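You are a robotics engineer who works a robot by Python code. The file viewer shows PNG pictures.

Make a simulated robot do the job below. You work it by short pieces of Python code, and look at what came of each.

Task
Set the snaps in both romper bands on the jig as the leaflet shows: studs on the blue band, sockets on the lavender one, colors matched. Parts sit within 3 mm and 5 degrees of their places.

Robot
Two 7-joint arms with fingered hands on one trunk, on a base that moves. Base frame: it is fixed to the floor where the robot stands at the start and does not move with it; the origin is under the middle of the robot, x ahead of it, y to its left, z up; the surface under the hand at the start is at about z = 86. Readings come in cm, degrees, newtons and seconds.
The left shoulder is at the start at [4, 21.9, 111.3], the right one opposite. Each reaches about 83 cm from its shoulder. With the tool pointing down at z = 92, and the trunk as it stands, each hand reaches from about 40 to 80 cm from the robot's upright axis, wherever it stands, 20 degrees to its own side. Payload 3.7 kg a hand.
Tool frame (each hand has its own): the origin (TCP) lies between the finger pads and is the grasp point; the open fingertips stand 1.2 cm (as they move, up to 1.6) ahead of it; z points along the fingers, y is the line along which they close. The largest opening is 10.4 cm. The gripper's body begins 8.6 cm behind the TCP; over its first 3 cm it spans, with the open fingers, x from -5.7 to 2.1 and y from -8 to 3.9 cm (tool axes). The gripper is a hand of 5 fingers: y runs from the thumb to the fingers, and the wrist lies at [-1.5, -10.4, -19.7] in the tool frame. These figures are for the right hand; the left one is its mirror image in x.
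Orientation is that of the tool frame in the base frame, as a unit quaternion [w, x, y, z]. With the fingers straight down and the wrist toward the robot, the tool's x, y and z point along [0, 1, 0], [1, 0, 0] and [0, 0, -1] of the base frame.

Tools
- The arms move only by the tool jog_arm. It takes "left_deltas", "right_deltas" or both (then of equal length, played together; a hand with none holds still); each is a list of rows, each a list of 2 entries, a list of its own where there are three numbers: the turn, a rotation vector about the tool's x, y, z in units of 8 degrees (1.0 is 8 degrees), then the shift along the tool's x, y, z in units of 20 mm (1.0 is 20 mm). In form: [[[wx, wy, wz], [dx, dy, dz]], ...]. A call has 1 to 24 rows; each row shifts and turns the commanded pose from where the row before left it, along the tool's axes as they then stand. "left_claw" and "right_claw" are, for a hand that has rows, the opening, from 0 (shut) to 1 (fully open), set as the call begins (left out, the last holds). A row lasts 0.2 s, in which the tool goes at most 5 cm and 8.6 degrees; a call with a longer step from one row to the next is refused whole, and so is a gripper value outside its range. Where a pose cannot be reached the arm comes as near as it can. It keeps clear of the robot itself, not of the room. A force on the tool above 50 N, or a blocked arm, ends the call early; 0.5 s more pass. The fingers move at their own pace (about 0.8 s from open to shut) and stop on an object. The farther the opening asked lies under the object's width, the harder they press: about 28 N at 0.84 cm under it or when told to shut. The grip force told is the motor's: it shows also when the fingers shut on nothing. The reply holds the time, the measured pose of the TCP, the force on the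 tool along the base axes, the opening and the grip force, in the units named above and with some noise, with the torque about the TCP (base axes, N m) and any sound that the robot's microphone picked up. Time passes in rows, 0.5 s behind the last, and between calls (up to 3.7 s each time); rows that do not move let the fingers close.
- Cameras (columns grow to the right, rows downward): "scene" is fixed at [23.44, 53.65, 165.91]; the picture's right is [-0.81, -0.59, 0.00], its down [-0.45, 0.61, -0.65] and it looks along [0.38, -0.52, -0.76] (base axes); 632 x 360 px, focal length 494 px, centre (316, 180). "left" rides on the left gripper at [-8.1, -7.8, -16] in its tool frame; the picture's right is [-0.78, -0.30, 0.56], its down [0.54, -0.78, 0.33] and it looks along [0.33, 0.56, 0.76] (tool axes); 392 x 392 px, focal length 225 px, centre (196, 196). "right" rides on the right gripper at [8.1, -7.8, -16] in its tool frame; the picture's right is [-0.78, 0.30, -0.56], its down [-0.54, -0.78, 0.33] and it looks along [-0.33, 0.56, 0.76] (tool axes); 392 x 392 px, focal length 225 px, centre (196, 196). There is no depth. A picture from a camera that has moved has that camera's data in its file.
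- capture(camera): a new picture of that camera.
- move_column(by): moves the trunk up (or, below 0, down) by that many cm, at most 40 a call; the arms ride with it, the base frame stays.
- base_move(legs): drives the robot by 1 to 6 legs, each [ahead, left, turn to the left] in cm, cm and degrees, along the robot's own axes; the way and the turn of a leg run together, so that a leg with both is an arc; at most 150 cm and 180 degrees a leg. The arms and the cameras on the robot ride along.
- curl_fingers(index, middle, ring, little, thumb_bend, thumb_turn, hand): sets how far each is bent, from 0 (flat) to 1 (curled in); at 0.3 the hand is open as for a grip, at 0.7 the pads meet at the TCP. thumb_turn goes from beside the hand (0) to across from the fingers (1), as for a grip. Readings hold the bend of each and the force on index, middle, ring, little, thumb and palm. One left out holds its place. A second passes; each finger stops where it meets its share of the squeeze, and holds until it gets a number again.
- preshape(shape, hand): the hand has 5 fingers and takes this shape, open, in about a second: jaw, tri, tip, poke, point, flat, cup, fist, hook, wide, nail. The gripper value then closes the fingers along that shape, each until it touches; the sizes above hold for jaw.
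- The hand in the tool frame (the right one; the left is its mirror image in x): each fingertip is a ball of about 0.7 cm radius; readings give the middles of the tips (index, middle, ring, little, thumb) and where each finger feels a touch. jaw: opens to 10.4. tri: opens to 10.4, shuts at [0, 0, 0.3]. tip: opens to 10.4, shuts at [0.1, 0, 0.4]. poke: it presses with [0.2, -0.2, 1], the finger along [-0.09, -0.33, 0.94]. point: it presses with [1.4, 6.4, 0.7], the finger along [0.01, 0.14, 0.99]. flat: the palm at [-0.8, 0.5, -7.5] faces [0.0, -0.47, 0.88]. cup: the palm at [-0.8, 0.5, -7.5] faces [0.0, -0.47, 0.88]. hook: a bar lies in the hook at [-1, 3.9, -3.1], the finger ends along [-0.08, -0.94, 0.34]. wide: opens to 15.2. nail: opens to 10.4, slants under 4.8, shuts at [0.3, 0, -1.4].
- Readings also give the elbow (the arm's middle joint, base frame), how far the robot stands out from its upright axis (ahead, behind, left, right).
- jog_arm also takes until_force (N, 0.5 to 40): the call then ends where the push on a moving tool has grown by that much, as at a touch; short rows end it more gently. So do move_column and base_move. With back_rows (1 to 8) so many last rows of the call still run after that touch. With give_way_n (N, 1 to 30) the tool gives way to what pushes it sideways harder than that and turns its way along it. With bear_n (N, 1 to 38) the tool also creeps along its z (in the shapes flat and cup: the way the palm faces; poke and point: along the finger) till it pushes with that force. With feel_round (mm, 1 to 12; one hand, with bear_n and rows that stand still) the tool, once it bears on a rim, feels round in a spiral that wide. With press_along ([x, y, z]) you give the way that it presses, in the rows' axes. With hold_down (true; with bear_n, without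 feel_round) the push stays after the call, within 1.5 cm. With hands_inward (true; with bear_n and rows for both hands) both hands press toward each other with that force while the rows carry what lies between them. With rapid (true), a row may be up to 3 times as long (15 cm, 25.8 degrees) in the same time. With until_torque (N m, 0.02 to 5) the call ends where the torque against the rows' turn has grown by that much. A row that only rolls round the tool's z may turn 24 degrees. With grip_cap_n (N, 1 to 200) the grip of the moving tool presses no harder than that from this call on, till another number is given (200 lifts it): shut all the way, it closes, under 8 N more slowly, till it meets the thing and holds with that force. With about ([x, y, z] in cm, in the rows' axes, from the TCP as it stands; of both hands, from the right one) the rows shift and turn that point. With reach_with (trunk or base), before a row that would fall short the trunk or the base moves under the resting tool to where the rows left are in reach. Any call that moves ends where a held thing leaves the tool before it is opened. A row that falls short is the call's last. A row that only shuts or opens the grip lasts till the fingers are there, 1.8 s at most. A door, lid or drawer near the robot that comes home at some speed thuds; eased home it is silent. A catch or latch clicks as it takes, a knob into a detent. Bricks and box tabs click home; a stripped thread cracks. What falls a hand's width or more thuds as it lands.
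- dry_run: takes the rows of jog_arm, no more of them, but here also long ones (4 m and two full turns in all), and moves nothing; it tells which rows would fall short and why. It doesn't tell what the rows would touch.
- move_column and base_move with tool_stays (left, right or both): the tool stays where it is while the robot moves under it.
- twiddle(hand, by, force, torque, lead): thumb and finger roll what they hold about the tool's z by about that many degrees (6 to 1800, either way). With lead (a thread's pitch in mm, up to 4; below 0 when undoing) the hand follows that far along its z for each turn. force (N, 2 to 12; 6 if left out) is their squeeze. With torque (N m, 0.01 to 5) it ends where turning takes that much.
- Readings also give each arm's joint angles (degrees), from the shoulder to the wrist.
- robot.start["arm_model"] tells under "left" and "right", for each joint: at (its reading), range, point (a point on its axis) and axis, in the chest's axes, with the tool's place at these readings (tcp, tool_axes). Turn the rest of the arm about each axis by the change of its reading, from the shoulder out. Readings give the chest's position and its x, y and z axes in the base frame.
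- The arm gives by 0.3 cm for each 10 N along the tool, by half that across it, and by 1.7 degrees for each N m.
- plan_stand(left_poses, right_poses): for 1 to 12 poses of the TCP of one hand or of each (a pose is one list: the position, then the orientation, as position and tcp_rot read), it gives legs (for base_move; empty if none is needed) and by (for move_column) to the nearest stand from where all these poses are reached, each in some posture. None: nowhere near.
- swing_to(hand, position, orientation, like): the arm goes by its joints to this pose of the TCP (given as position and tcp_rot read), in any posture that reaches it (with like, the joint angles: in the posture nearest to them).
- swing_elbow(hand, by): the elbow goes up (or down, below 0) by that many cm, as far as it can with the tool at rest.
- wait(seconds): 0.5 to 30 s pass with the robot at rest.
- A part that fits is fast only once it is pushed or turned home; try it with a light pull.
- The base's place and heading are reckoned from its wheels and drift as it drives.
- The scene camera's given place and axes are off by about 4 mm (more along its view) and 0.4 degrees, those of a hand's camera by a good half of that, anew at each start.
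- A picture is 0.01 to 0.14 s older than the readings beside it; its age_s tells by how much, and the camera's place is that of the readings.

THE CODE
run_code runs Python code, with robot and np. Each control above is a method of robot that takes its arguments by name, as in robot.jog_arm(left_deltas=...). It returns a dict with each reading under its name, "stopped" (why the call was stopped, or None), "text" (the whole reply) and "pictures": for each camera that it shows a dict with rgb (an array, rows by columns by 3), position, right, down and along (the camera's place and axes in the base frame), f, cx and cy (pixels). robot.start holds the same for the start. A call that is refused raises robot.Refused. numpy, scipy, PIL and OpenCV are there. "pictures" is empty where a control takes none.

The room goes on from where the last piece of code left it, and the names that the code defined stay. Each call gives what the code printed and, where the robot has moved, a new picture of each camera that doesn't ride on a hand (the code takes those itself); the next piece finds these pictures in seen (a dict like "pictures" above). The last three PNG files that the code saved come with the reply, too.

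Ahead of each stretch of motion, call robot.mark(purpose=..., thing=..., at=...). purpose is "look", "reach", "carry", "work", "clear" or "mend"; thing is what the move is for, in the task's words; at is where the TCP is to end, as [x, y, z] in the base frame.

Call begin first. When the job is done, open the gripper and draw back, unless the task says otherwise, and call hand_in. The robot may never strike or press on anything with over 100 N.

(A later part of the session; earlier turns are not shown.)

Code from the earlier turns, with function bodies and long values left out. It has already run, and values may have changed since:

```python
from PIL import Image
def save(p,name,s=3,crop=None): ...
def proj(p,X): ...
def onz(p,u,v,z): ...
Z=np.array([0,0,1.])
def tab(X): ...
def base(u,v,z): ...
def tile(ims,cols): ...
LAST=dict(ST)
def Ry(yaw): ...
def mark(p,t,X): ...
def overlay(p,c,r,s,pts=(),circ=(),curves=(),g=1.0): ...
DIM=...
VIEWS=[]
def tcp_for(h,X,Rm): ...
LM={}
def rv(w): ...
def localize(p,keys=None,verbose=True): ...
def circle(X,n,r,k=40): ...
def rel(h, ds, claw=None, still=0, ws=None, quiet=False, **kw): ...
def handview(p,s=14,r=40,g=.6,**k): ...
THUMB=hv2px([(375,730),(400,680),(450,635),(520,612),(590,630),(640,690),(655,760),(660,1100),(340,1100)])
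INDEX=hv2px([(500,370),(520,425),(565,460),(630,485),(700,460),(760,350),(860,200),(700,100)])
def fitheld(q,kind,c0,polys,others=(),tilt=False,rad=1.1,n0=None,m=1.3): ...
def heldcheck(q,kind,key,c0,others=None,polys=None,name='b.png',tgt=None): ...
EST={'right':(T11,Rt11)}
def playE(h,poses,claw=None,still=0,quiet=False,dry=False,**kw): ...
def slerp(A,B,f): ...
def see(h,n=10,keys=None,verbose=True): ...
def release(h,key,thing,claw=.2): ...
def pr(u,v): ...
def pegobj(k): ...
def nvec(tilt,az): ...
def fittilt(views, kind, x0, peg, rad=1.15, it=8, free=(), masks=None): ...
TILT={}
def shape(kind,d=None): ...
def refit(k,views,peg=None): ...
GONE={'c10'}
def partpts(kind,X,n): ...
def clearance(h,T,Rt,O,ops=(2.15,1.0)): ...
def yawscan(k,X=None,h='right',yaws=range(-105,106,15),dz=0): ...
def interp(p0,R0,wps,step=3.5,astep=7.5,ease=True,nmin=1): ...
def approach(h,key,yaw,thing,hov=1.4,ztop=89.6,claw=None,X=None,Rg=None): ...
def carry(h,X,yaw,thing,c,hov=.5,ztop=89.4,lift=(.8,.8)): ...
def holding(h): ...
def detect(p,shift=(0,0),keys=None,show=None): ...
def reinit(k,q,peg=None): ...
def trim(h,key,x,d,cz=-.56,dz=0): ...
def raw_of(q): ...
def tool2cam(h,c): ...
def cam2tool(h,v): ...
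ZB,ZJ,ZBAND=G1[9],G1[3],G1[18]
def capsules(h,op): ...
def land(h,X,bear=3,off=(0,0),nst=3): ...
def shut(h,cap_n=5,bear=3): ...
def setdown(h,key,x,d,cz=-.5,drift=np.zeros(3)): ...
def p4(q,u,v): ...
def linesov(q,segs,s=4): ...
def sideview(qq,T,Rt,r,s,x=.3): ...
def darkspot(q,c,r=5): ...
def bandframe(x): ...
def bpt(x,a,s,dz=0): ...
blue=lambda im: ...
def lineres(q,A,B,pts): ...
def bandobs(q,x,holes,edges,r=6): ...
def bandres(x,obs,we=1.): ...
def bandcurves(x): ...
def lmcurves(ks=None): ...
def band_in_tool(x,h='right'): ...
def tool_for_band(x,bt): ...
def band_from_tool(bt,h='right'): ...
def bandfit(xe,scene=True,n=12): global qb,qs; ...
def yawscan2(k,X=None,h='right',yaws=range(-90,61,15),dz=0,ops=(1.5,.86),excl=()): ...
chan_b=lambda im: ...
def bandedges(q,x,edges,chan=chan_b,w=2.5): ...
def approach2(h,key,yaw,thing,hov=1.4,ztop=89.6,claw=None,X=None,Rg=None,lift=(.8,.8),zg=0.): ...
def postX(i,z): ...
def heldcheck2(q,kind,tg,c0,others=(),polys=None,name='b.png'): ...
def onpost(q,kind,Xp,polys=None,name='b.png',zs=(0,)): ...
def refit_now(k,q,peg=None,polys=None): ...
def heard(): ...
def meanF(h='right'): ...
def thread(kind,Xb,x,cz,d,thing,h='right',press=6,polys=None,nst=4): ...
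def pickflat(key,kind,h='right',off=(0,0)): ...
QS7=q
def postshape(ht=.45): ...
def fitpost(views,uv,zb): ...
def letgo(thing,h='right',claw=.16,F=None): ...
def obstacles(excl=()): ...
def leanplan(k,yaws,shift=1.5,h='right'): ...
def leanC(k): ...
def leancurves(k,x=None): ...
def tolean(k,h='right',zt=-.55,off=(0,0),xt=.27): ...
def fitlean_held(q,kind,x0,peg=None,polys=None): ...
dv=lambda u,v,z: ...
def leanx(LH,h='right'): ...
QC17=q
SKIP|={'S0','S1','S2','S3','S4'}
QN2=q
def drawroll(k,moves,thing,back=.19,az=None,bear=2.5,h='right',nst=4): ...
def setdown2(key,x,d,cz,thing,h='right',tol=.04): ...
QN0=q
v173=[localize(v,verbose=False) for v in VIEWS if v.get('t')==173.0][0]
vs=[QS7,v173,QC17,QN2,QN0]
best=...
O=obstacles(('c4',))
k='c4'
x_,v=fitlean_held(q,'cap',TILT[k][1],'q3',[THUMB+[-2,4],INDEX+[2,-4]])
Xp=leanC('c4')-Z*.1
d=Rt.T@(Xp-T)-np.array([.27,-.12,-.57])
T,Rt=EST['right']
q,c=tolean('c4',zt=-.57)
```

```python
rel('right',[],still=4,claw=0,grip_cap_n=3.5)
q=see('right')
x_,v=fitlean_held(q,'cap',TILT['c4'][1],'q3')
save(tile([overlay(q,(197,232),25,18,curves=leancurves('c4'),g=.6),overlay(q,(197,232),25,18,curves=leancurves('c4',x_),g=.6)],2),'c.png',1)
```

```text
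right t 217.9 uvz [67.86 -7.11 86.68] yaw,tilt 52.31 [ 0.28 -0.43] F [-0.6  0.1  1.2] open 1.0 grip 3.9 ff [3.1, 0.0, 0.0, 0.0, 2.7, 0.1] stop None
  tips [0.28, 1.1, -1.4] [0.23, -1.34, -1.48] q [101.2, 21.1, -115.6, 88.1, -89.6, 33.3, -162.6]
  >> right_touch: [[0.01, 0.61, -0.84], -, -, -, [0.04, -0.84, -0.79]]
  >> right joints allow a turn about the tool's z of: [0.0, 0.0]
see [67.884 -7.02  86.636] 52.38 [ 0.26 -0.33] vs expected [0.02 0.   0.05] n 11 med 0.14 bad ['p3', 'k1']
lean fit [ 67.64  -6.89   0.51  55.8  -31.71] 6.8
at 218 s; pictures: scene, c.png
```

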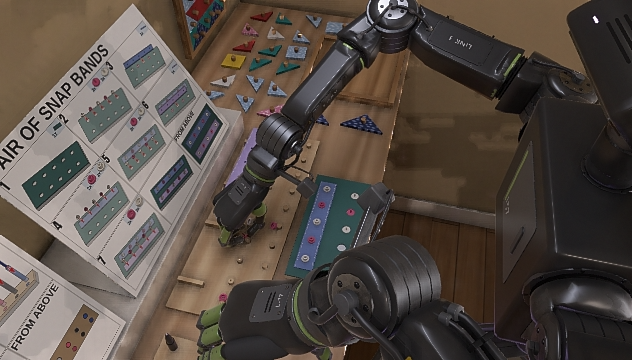

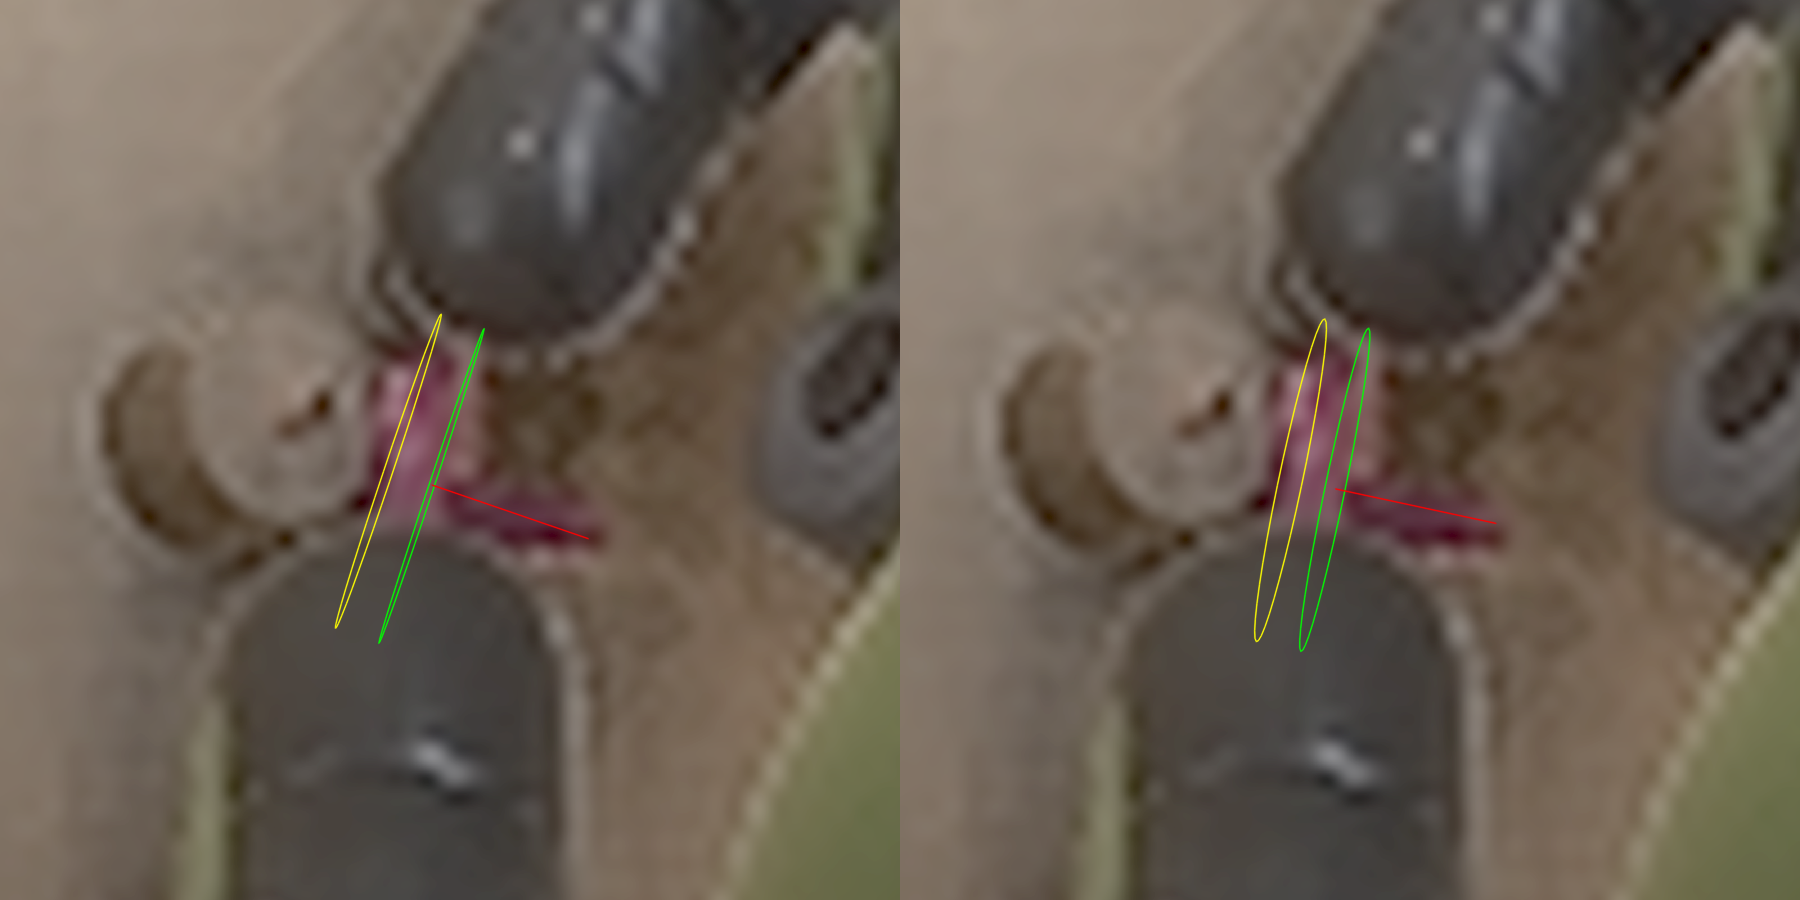

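```python
def drawroll(k,moves,thing,back=.19,sx=-1,dyaw=0,bear=2.5,h='right',nst=4,PO=None):
    T,Rt=EST[h];c0=np.array([.3,-.13,-.55]);X0=T+Rt@c0;poses=[];n=len(moves)
    for i,a in enumerate(moves):
        R_=rv([0,0,dyaw*[0.05,.35,.75,.95,1,1][i if i<n-1 else 5]])@Rt;poses.append((X0+dv(*a)-R_@c0,R_))
    b=np.array([sx*back,0,0])
    mark('carry',thing,poses[-1][0]+R_@b-Z*.5)
    playE(h,poses)
    if LAST['stopped']: return None
    rel(h,[(b[0]*f,b[1]*f,.05) for f in(.42,.37,.21)],still=nst,bear_n=bear)
    return flatcheck(TILT[k][0],h,PO)
def flatcheck(kind,h='right',PO=None):
    global q
    q=see(h);T,Rt=EST[h];cz=T[2]-ZB;print('board in tool',round(cz,3));PO=PO or [THUMB,INDEX]
    x1,e1,v1=fitheld(q,kind,(.3,-.14,cz),PO);x2,e2,v2=fitheld(q,kind,(.3,-.14,cz),PO,tilt=True);print(x1.round(3),round(e1,1),x2.round(3),round(e2,1))
    C=T+Rt@np.array([*x1,cz]);D=DIM[kind];t=D['t'] if kind=='cap' else D['h']
    cs=[(circle(C+Z*t,Z,D['r']),(0,255,0)),(np.array([C+Z*t,C+Z*D['h']]),(255,0,0))]+([(circle(C+Z*t,Z,D['rb']),(0,255,0)),(circle(C,Z,D['r']),(255,255,0))] if kind=='socket' else [])
    save(tile([handview(q,s=18,r=25),handview(q,s=18,r=25,curves=cs)],2),'b.png',1)
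    return np.array([*x1,cz])
c=drawroll('c4',((.13,-.1,.13),(.45,-.38,.18),(.8,-.7,.15),(.96,-.84,.1),(.98,-.87,.07)),'pink cap',back=.33,sx=1,dyaw=-13,nst=5)
```

```text
right t 219.4 uvz [68.73 -7.95 86.76] yaw,tilt 39.34 [ 0.21 -0.3 ] F [ 0.3 -0.6 -0.5] open 0.99 grip 3.3 ff [2.5, 0.0, 0.0, 0.1, 2.7, 0.1] stop None
  tips [0.29, 1.08, -1.35] [0.23, -1.34, -1.48] q [103.9, 20.0, -119.0, 90.3, -102.2, 35.0, -138.1]
  >> right_touch: [[0.05, 0.54, -0.65], -, -, -, [0.08, -0.79, -0.72]]
  >> right joints allow a turn about the tool's z of: [140.0, -10.0]
right t 220.6 uvz [68.66 -7.76 86.38] yaw,tilt 39.45 [ 0.08 -0.48] F [ 0.5 -0.2  2. ] open 0.01 grip 3.0 ff [2.1, 0.0, 0.0, 0.0, 1.5, 0.0] stop stopped in row 4 (right hand): the held thing left the tool; the commanded pose is now the measured one
  tips [0.42, 0.5, -1.3] [0.28, -0.92, -1.56] q [103.5, 19.7, -119.0, 90.2, -102.9, 34.9, -137.4]
  >> right_touch: [[0.29, 0.17, -0.84], -, -, -, [-0.03, -0.24, -1.15]]
  >> right joints allow a turn about the tool's z of: [140.0, -10.0]
  >> stopped in row 4 (right hand): the held thing left the tool; the commanded pose is now the measured one
see [68.682 -7.742 86.383] 39.41 [ 0.13 -0.24] vs expected [-0.15  0.22 -0.32] n 10 med 0.11 bad []
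board in tool -0.229
[0.134 0.07 ] 5.5 [ 0.289  0.389 -0.55  -0.913] 5.5
at 221 s; pictures: scene, b.png
```

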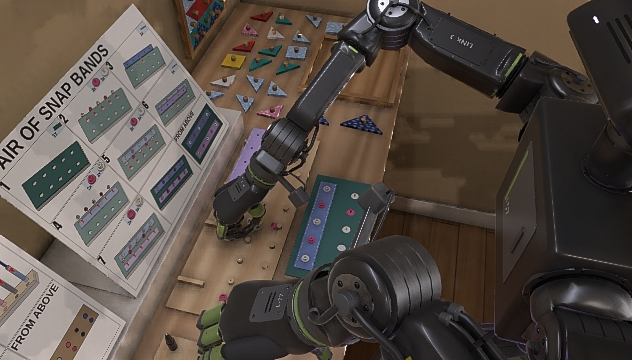

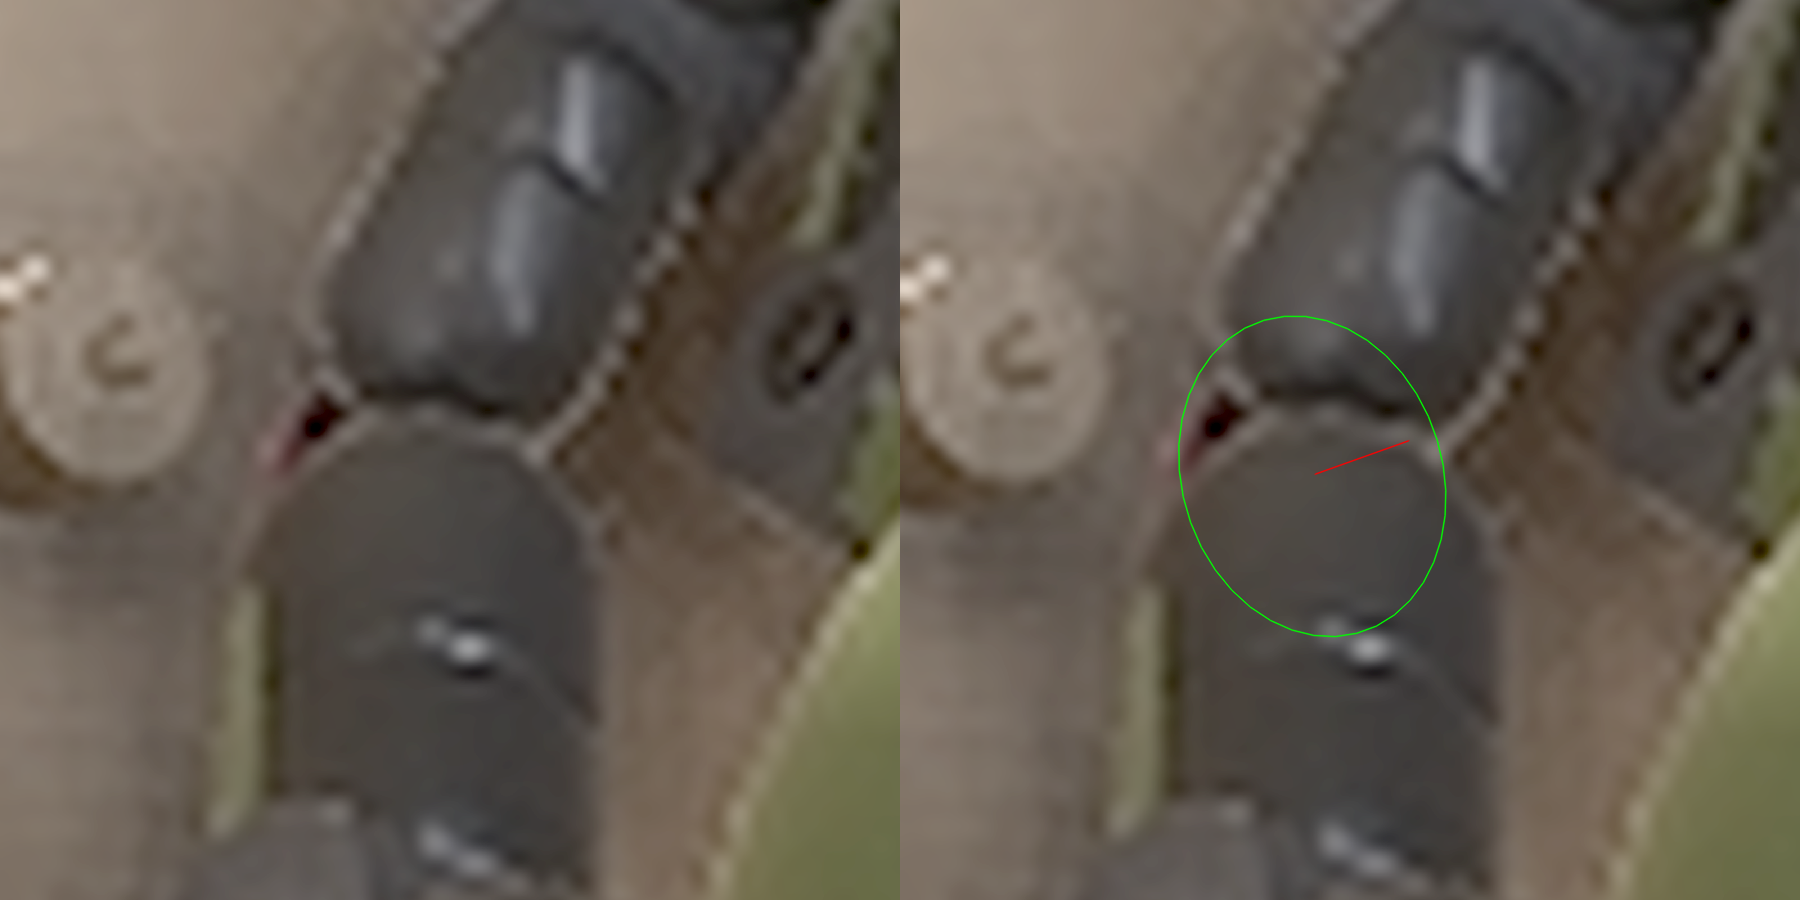

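```python
mark('mend','pink cap',EST['right'][0]-Z*.35)
rel('right',[(0,0,-.15)],still=2,claw=.17)
PO=[THUMB+[-1,4],INDEX+[2,-4]]
c=flatcheck('cap',PO=PO)
```

```text
right t 221.7 uvz [68.64 -7.8  86.63] yaw,tilt 39.34 [ 0.14 -0.39] F [0.6 0.1 0.2] open 1.7 grip 0.1 ff [0.1, 0.1, 0.0, 0.0, 0.0, 0.0] stop None
  tips [0.27, 1.61, -1.26] [0.35, -1.71, -1.48] q [103.6, 19.7, -119.0, 90.2, -102.8, 35.0, -137.5]
  >> right joints allow a turn about the tool's z of: [140.0, -10.0]
see [68.684 -7.693 86.474] 39.36 [ 0.11 -0.36] vs expected [0.   0.05 0.09] n 10 med 0.14 bad []
board in tool -0.139
[ 0.444 -0.32 ] 6.1 [ 0.299 -0.332  0.32  -0.004] 6.0
at 222 s; pictures: scene, b.png
```

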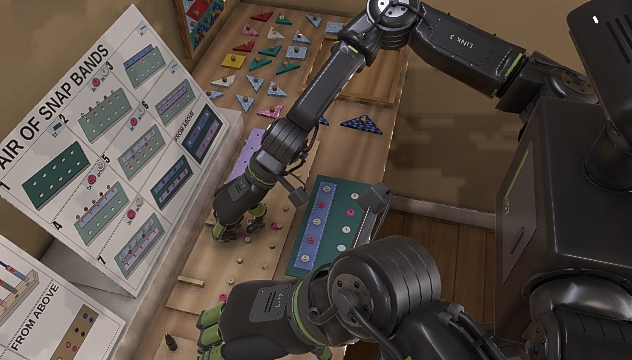

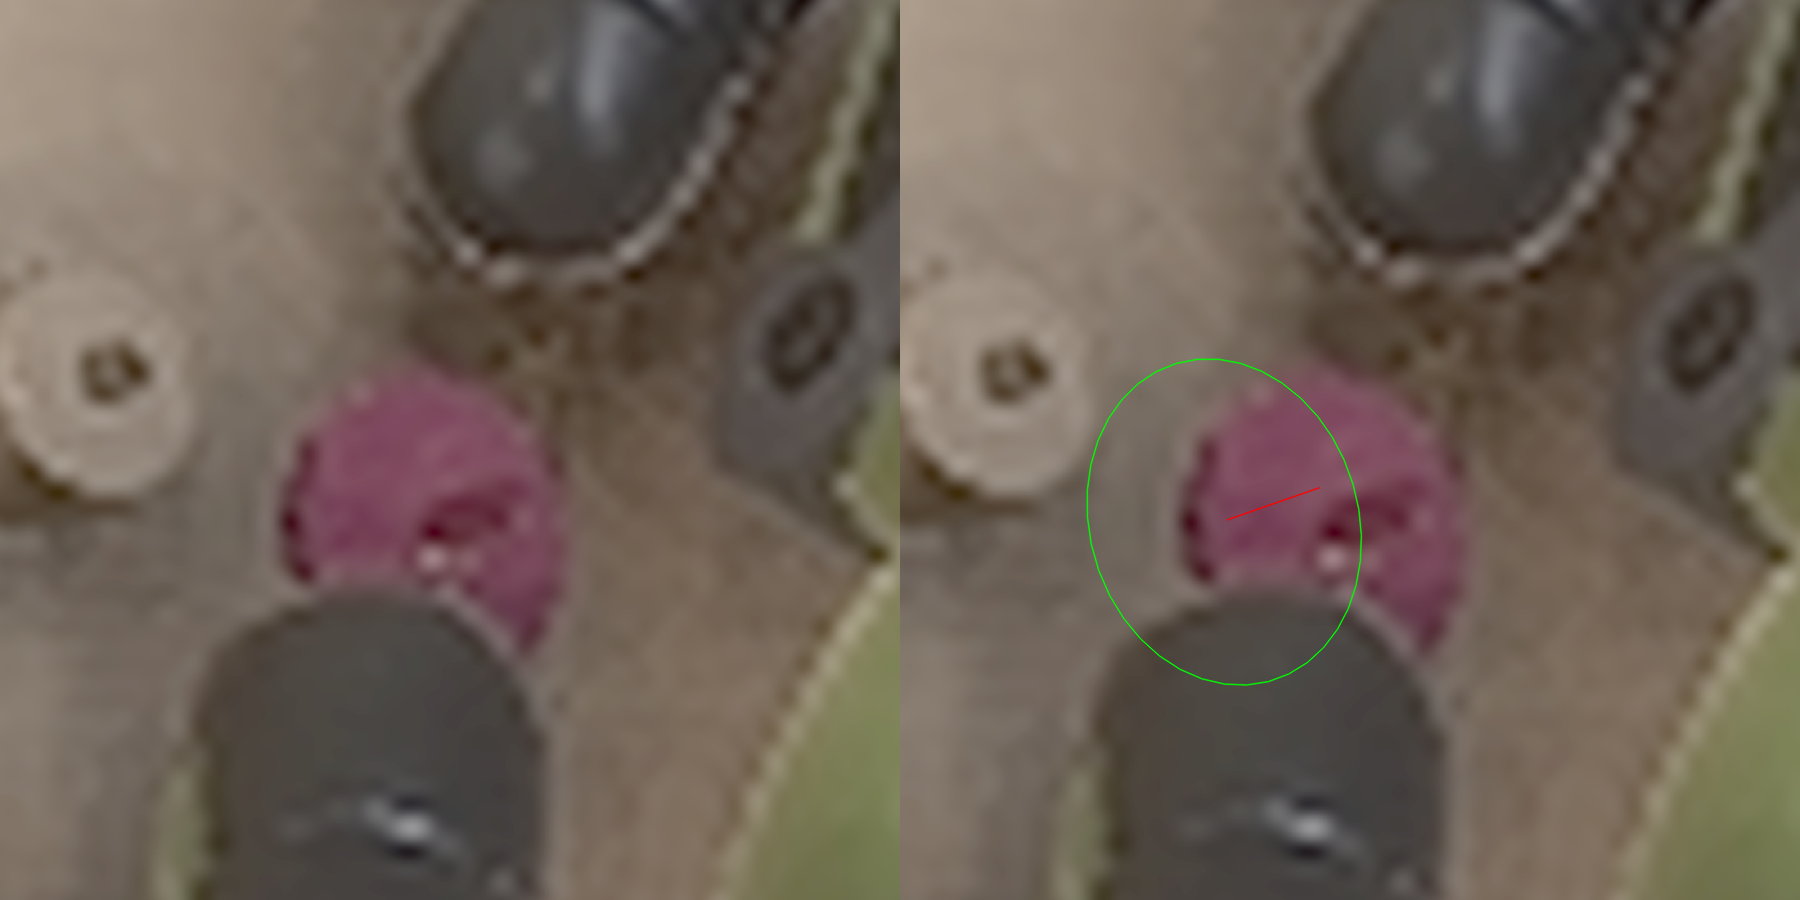

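```python
X=onz(q,196.2,236.2,ZB+.21);LM['c4']=['cap',np.array([*tab(X)[:2],ZB])];TILT4=TILT.pop('c4');SKIP.discard('q3')
xx=refit_now('c4',q,polys=PO);LM['c4'][1][:2]=xx
T,Rt=EST['right'];print((Rt.T@(base(*LM['c4'][1])-T)).round(2))
yawscan2('c4',ops=(1.7,.95),yaws=(30,35,39,44))
C=base(*LM['c4'][1]);save(handview(q,s=18,r=25,curves=[(circle(C+Z*.21,Z,.755),(0,255,0)),(np.array([C+Z*.21,C+Z*.97]),(255,0,0))]),'b.png',1)
```

```text
c4 [68.71 -7.81] now [68.71 -7.84] 5.2
[-0.13 -0.07 -0.14]
c4   30:0.54 35:0.35 39:0.18(k5) 44:-0.04(k5)
at 222 s; pictures: b.png
```

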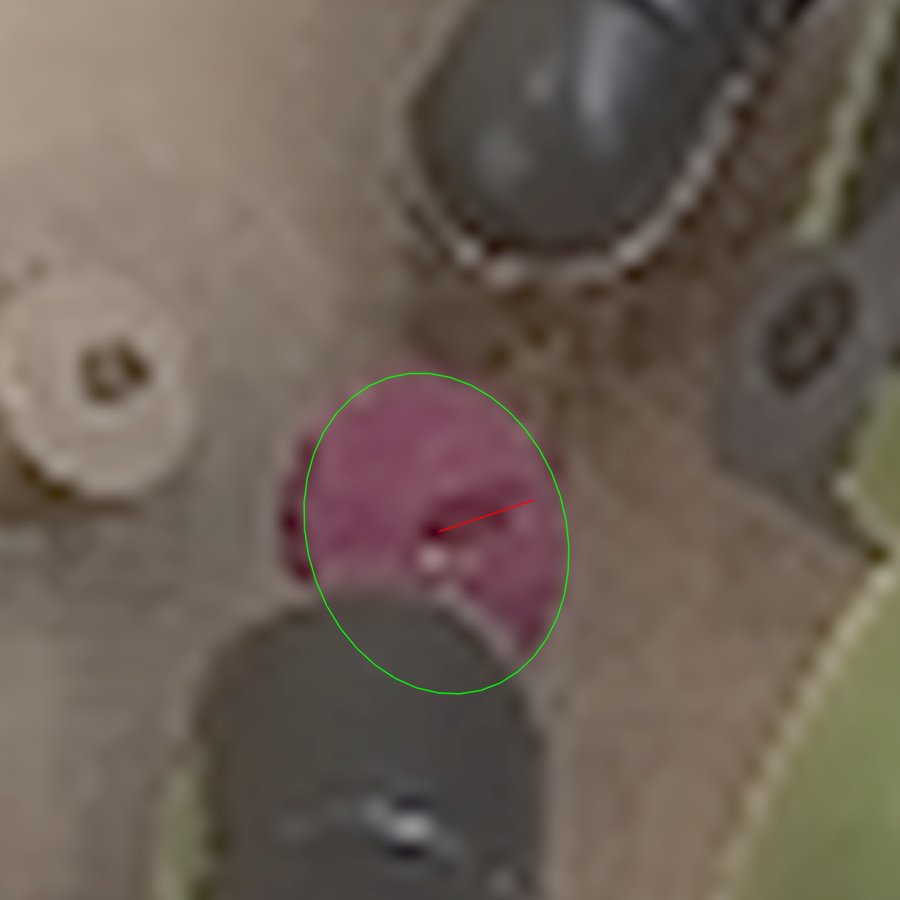

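```python
X=base(*LM['c4'][1]);SKIP.add('c4');Rg=Ry(33.5);tg=tcp_for('right',X+Z*.25,Rg)
mark('mend','pink cap',tg-Z*.3)
playE('right',[(EST['right'][0]*.4+tg*.6,slerp(EST['right'][1],Rg,.6)),(tg,Rg)],quiet=True)
rel('right',[],still=3,bear_n=3)
c=flatcheck('cap',PO=PO)
ff=LAST['right_finger forces']
if abs(c[0]-.28)<.13 and abs(c[1]+.14)<.15 and c[2]<-.5:
    q=shut('right');T,Rt=EST['right'];cz=T[2]-ZB
    x1,e,v=fitheld(q,'cap',(.3,-.1,cz),[THUMB,INDEX]);print('holding',holding('right'),x1.round(3),round(cz,3),round(e,1))
    Image.fromarray(handview(q,s=16,r=22)).save('c.png')
    if holding('right') and .1<x1[0]<.5:
        GONE.add('c4');c=np.array([*x1,-.55])
        key='N1';SKIP.add(key)
        q=carry('right',base(*LM[key][1]),0,'pink cap',c,hov=.6,ztop=89.8)
        x,d=heldcheck(q,'cap',key,c,name='a.png')
```

```text
right t 223.6 uvz [68.91 -7.99 86.26] yaw,tilt 33.75 [ 0.09 -0.07] F [0.4 0.1 2.3] open 1.73 grip 0.0 ff [1.5, 0.0, 0.0, 0.0, 0.0, 0.0] stop None
  tips [0.24, 1.51, -1.41] [0.17, -1.65, -1.46] q [103.4, 19.2, -119.3, 90.8, -108.0, 37.2, -127.8]
  >> right_touch: [[0.72, 1.19, -0.68], -, -, -, -]
  >> right joints allow a turn about the tool's z of: [130.0, -10.0]
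see [68.987 -8.008 86.065] 33.6 [-0.07 -0.03] vs expected [ 0.01 -0.02 -0.3 ] n 11 med 0.12 bad ['k1']
board in tool -0.547
[ 0.321 -0.113] 5.2 [ 0.366 -0.117 -0.08   0.011] 5.2
right t 225.3 uvz [68.91 -7.98 86.27] yaw,tilt 33.75 [ 0.09 -0.07] F [-1.2 -1.1  3.9] open 0.98 grip 4.9 ff [5.4, 0.0, 0.0, 0.0, 5.2, 0.0] stop None
  tips [0.32, 1.02, -1.41] [0.23, -1.39, -1.44] q [103.4, 19.1, -119.3, 90.6, -107.9, 37.2, -127.9]
  >> right_touch: [[0.22, 0.63, -0.86], -, -, -, [0.24, -0.91, -0.98]]
  >> right joints allow a turn about the tool's z of: [130.0, -10.0]
see [69.008 -7.986 86.074] 33.61 [-0.08 -0.02] vs expected [0.02 0.02 0.01] n 11 med 0.13 bad ['k1']
holding True [ 0.328 -0.092] -0.539 5.0
right t 228.0 uvz [49.51 -9.34 87.57] yaw,tilt -0.26 [0.19 0.13] F [0.2 0.2 0.5] open 0.88 grip 2.8 ff [3.2, 0.1, 0.1, 0.1, 2.9, 0.0] stop None
  tips [0.35, 1.01, -1.38] [0.23, -1.39, -1.44] q [108.3, 13.1, -115.2, 131.9, -123.7, 81.9, -54.4]
  >> right_touch: [[0.2, 0.59, -0.73], -, -, -, [0.42, -0.86, -0.67]]
  >> right joints allow a turn about the tool's z of: [270.0, -70.0]
see [49.432 -9.294 87.392] -0.15 [0.04 0.2 ] vs expected [-0.11 -0.04 -0.12] n 15 med 0.07 bad []
held [ 0.435 -0.143] 5.2 tilted fit [ 0.451 -0.163 -0.046  0.047] 5.1 to target (tool) [-0.063  0.157  0.486]
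at 228 s; pictures: scene, b.png, c.png, a.png
```

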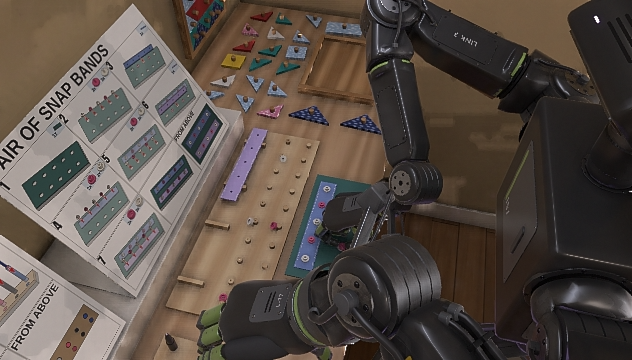

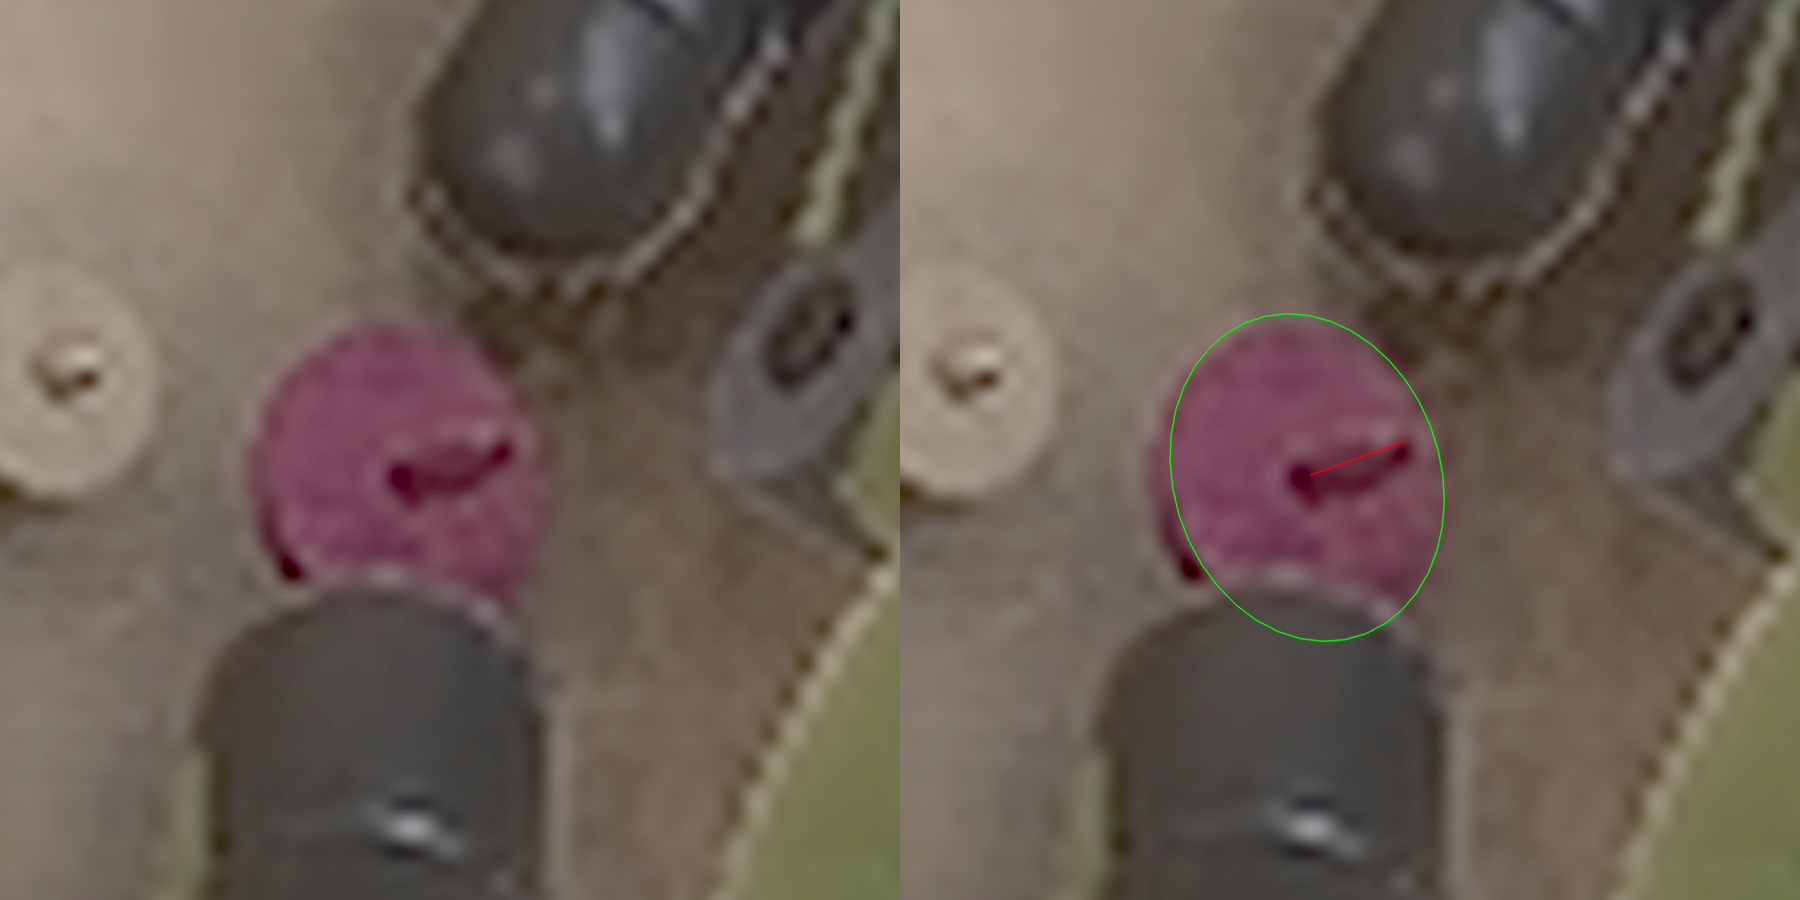

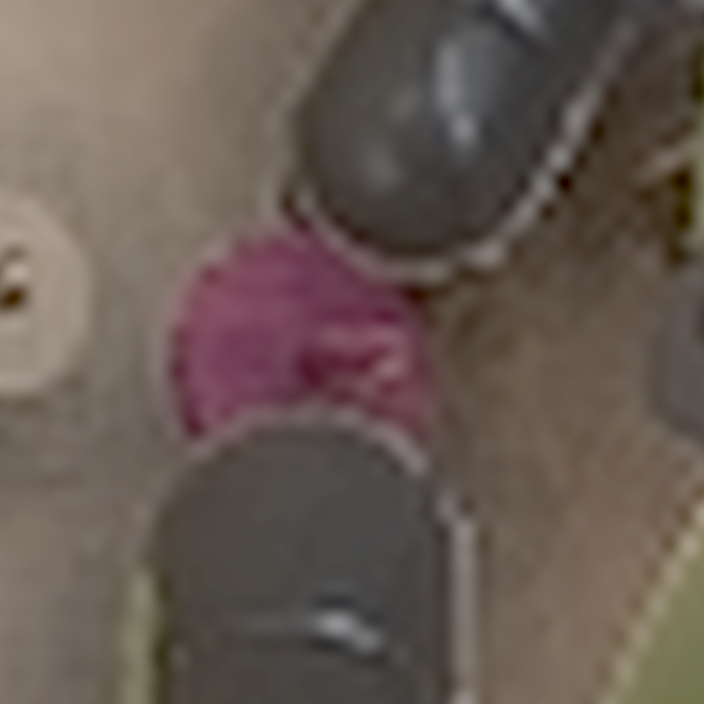

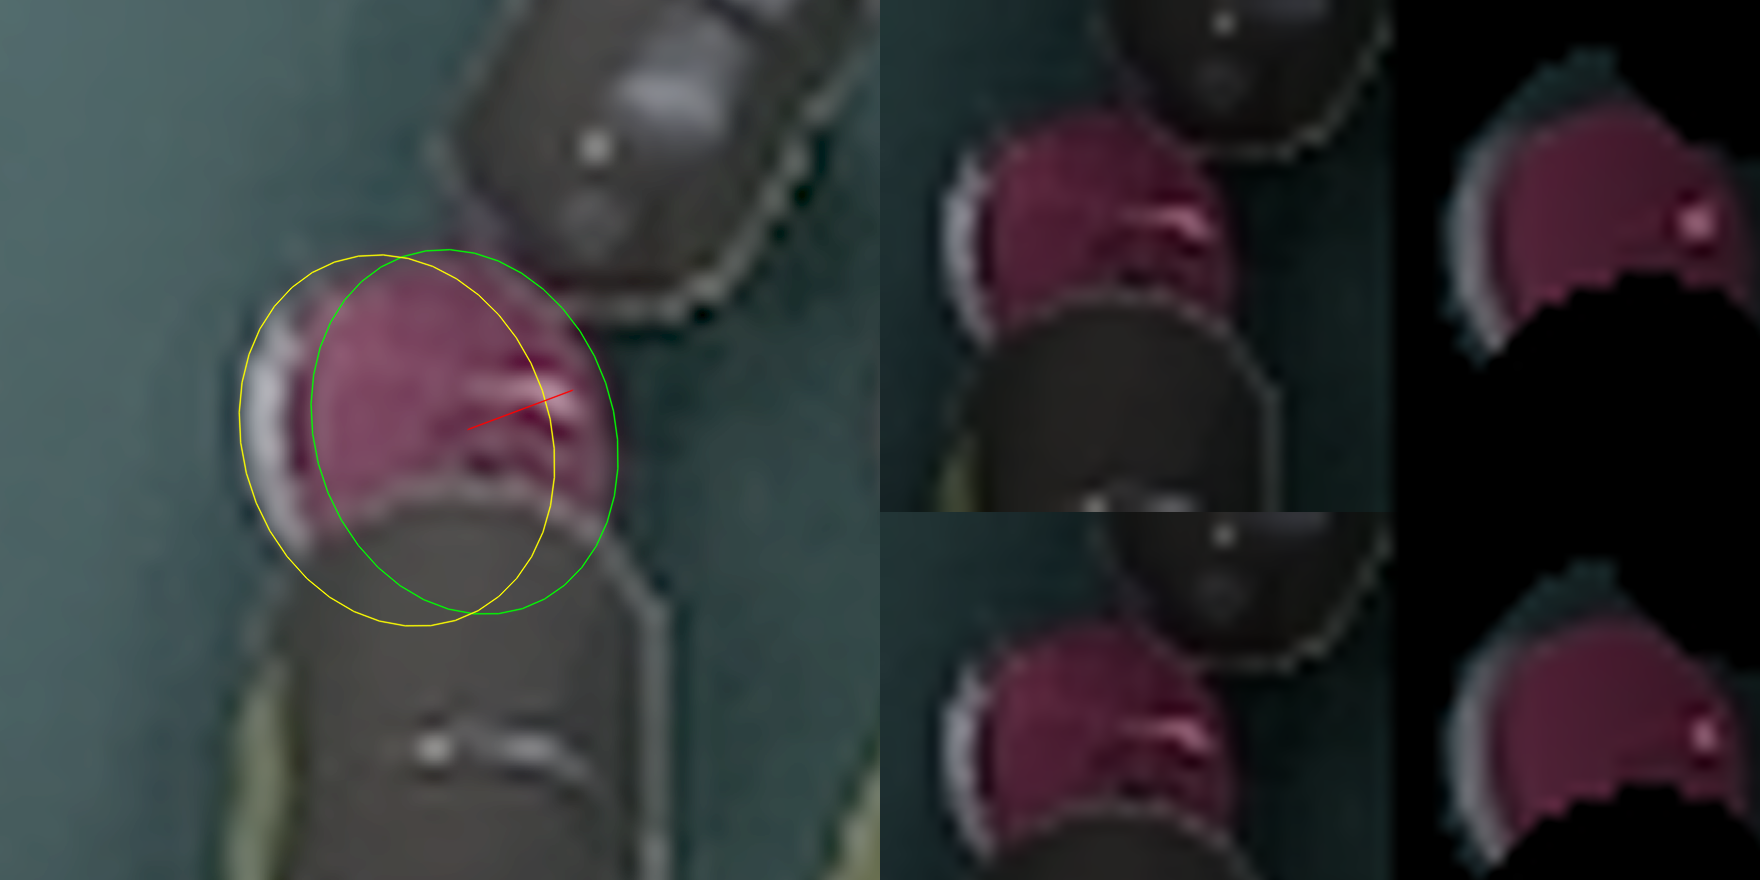

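```python
x,d=setdown2(key,x,np.array([-.07,.075,.5]),-.52,'pink cap')
```

```text
right t 228.9 uvz [49.58 -9.36 86.95] yaw,tilt -0.1 [-0.06  0.09] F [-0.6  0.1  1.2] open 0.92 grip 2.6 ff [4.7, 0.1, 0.0, 0.0, 3.7, 0.0] stop None
  tips [0.3, 1.13, -1.43] [0.23, -1.39, -1.44] q [107.8, 13.2, -115.7, 131.9, -124.5, 81.7, -54.3]
  >> right_touch: [[0.35, 0.82, -0.64], -, -, -, [0.4, -0.9, -0.85]]
  >> right joints allow a turn about the tool's z of: [270.0, -70.0]
see [49.475 -9.383 87.012] -0.15 [-0.01  0.16] vs expected [ 0.04 -0.09 -0.38] n 15 med 0.08 bad []
jig top in tool -0.4452412819745035
held [ 0.504 -0.173] 4.7 tilted fit [ 0.476 -0.15   0.047 -0.048] 4.5 to target (tool) [-0.043  0.143  0.076]
at 229 s; pictures: scene, a.png
```

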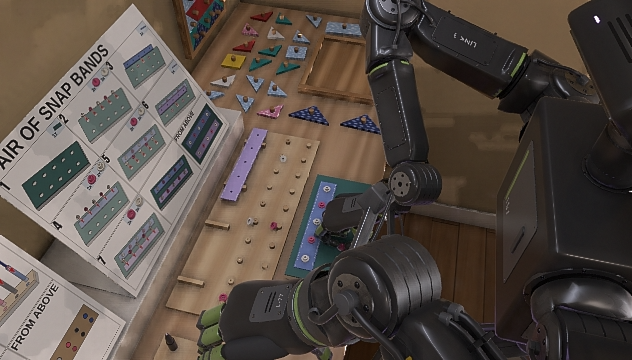

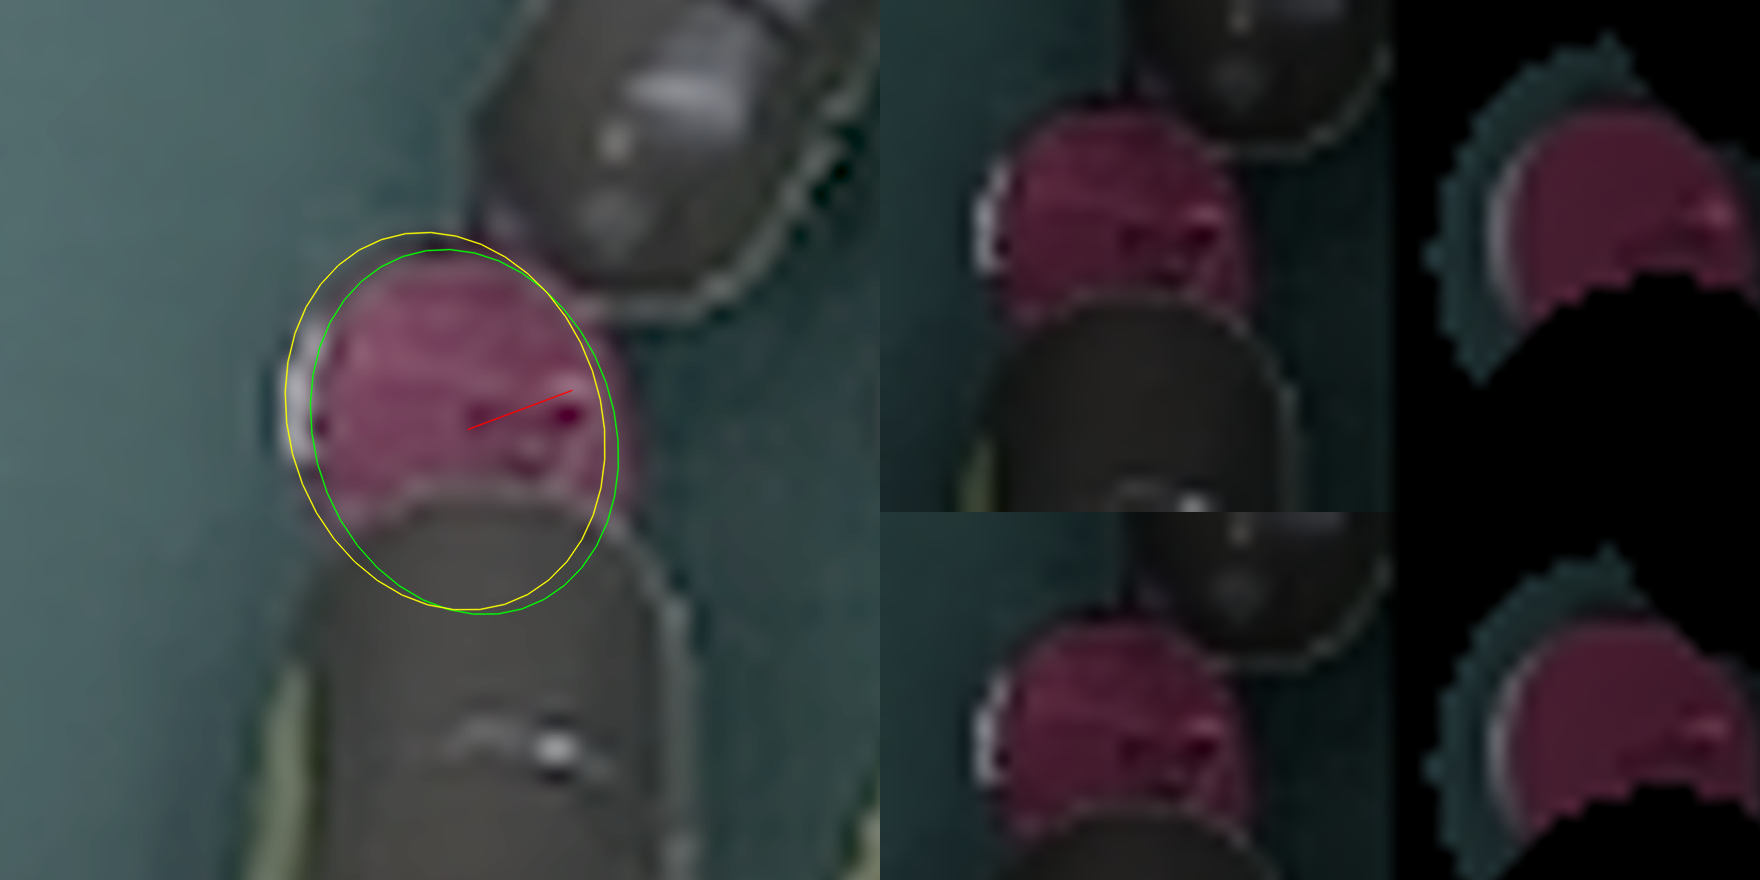

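```python
q=localize(VIEWS[-1],verbose=False)
for c0 in((.42,-.13,-.52),(.38,-.1,-.46),(.42,-.14,-.46)):
    x,d=heldcheck(q,'cap',key,c0,name='a.png')
```

```text
held [ 0.489 -0.166] 4.6 tilted fit [ 0.451 -0.145  0.004 -0.028] 4.3 to target (tool) [-0.027  0.137  0.076]
held [ 0.357 -0.122] 4.5 tilted fit [ 0.337 -0.119  0.06   0.001] 4.5 to target (tool) [0.105 0.093 0.016]
held [ 0.476 -0.133] 4.7 tilted fit [ 0.451 -0.118  0.048 -0.066] 4.5 to target (tool) [-0.015  0.104  0.016]
at 229 s; pictures: a.png
```

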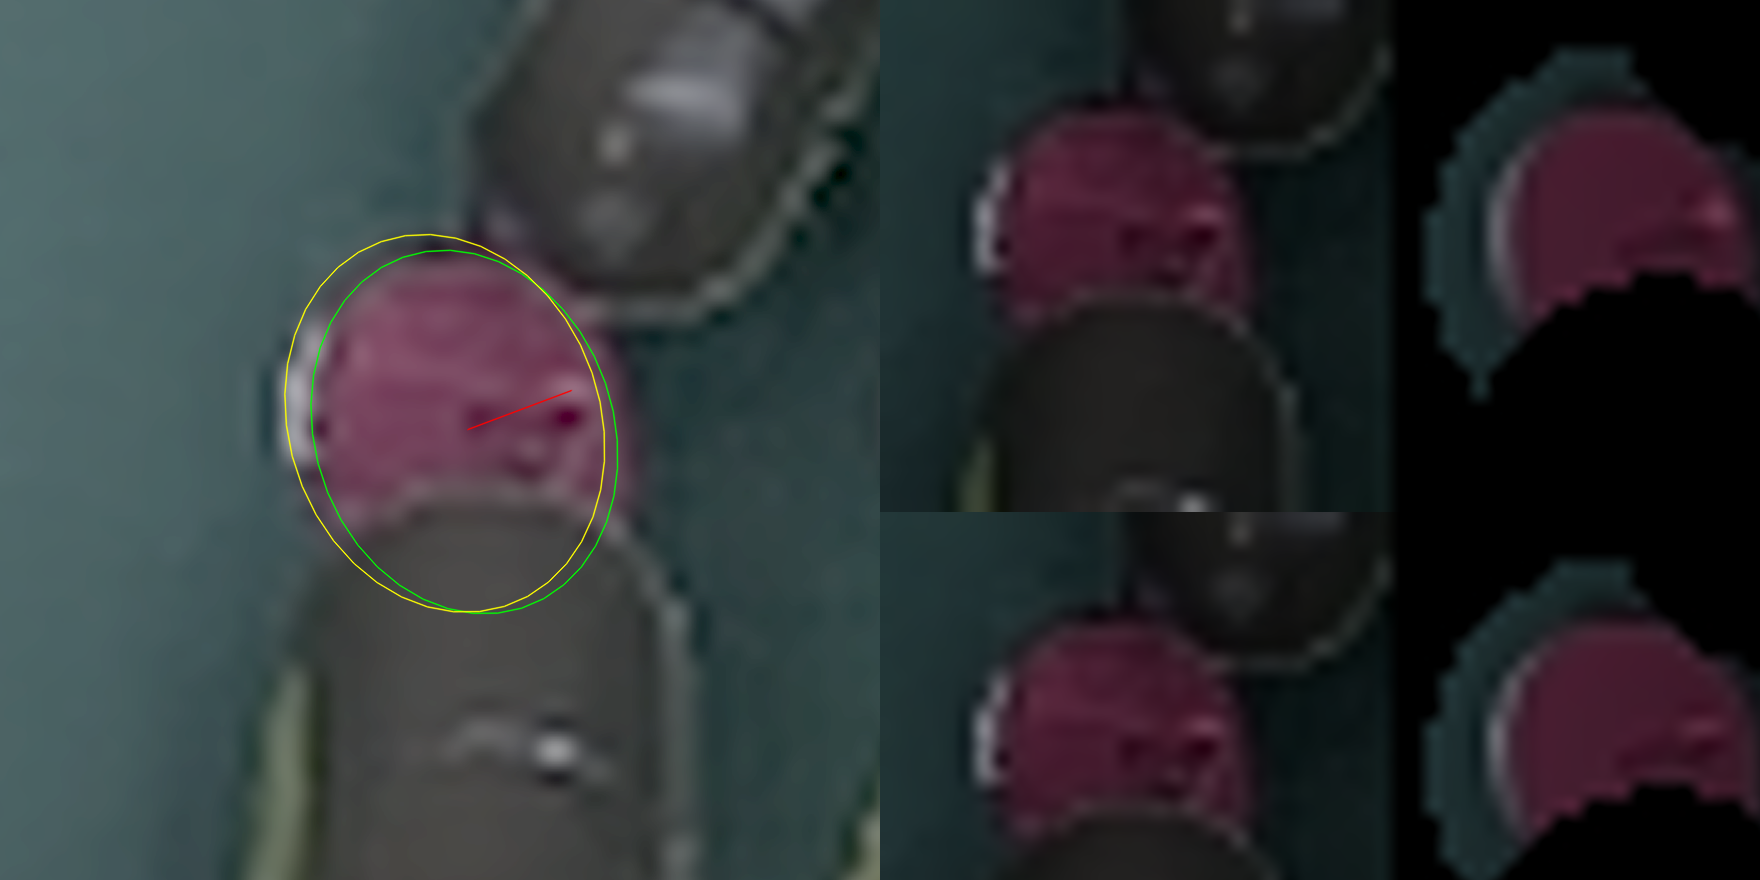

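```python
rel('right',[(.045,.07,-.03)],still=1)
q=see('right');T,Rt=EST['right'];print('jig top in tool',T[2]-ZJ)
x,d=heldcheck(q,'cap',key,(.39,-.11,-.47),name='a.png')
```

```text
right t 229.8 uvz [49.65 -9.4  87.07] yaw,tilt -0.1 [0.09 0.06] F [-0.1  0.   3.4] open 0.86 grip 5.3 ff [7.1, 0.0, 0.0, 0.1, 4.7, 0.1] stop None
  tips [0.44, 1.11, -1.26] [0.23, -1.39, -1.44] q [107.8, 13.3, -115.8, 131.7, -124.5, 81.6, -54.5]
  >> right_touch: [[0.44, 0.9, -0.67], -, -, -, [0.32, -0.91, -0.84]]
  >> right joints allow a turn about the tool's z of: [270.0, -70.0]
see [49.579 -9.406 87.013] -0.14 [0.04 0.17] vs expected [ 0.1  -0.02  0.  ] n 15 med 0.09 bad []
jig top in tool -0.4441194567856144
held [ 0.387 -0.147] 4.5 tilted fit [ 0.387 -0.153 -0.009  0.05 ] 4.5 to target (tool) [0.097 0.014 0.027]
at 230 s; pictures: scene, a.png
```

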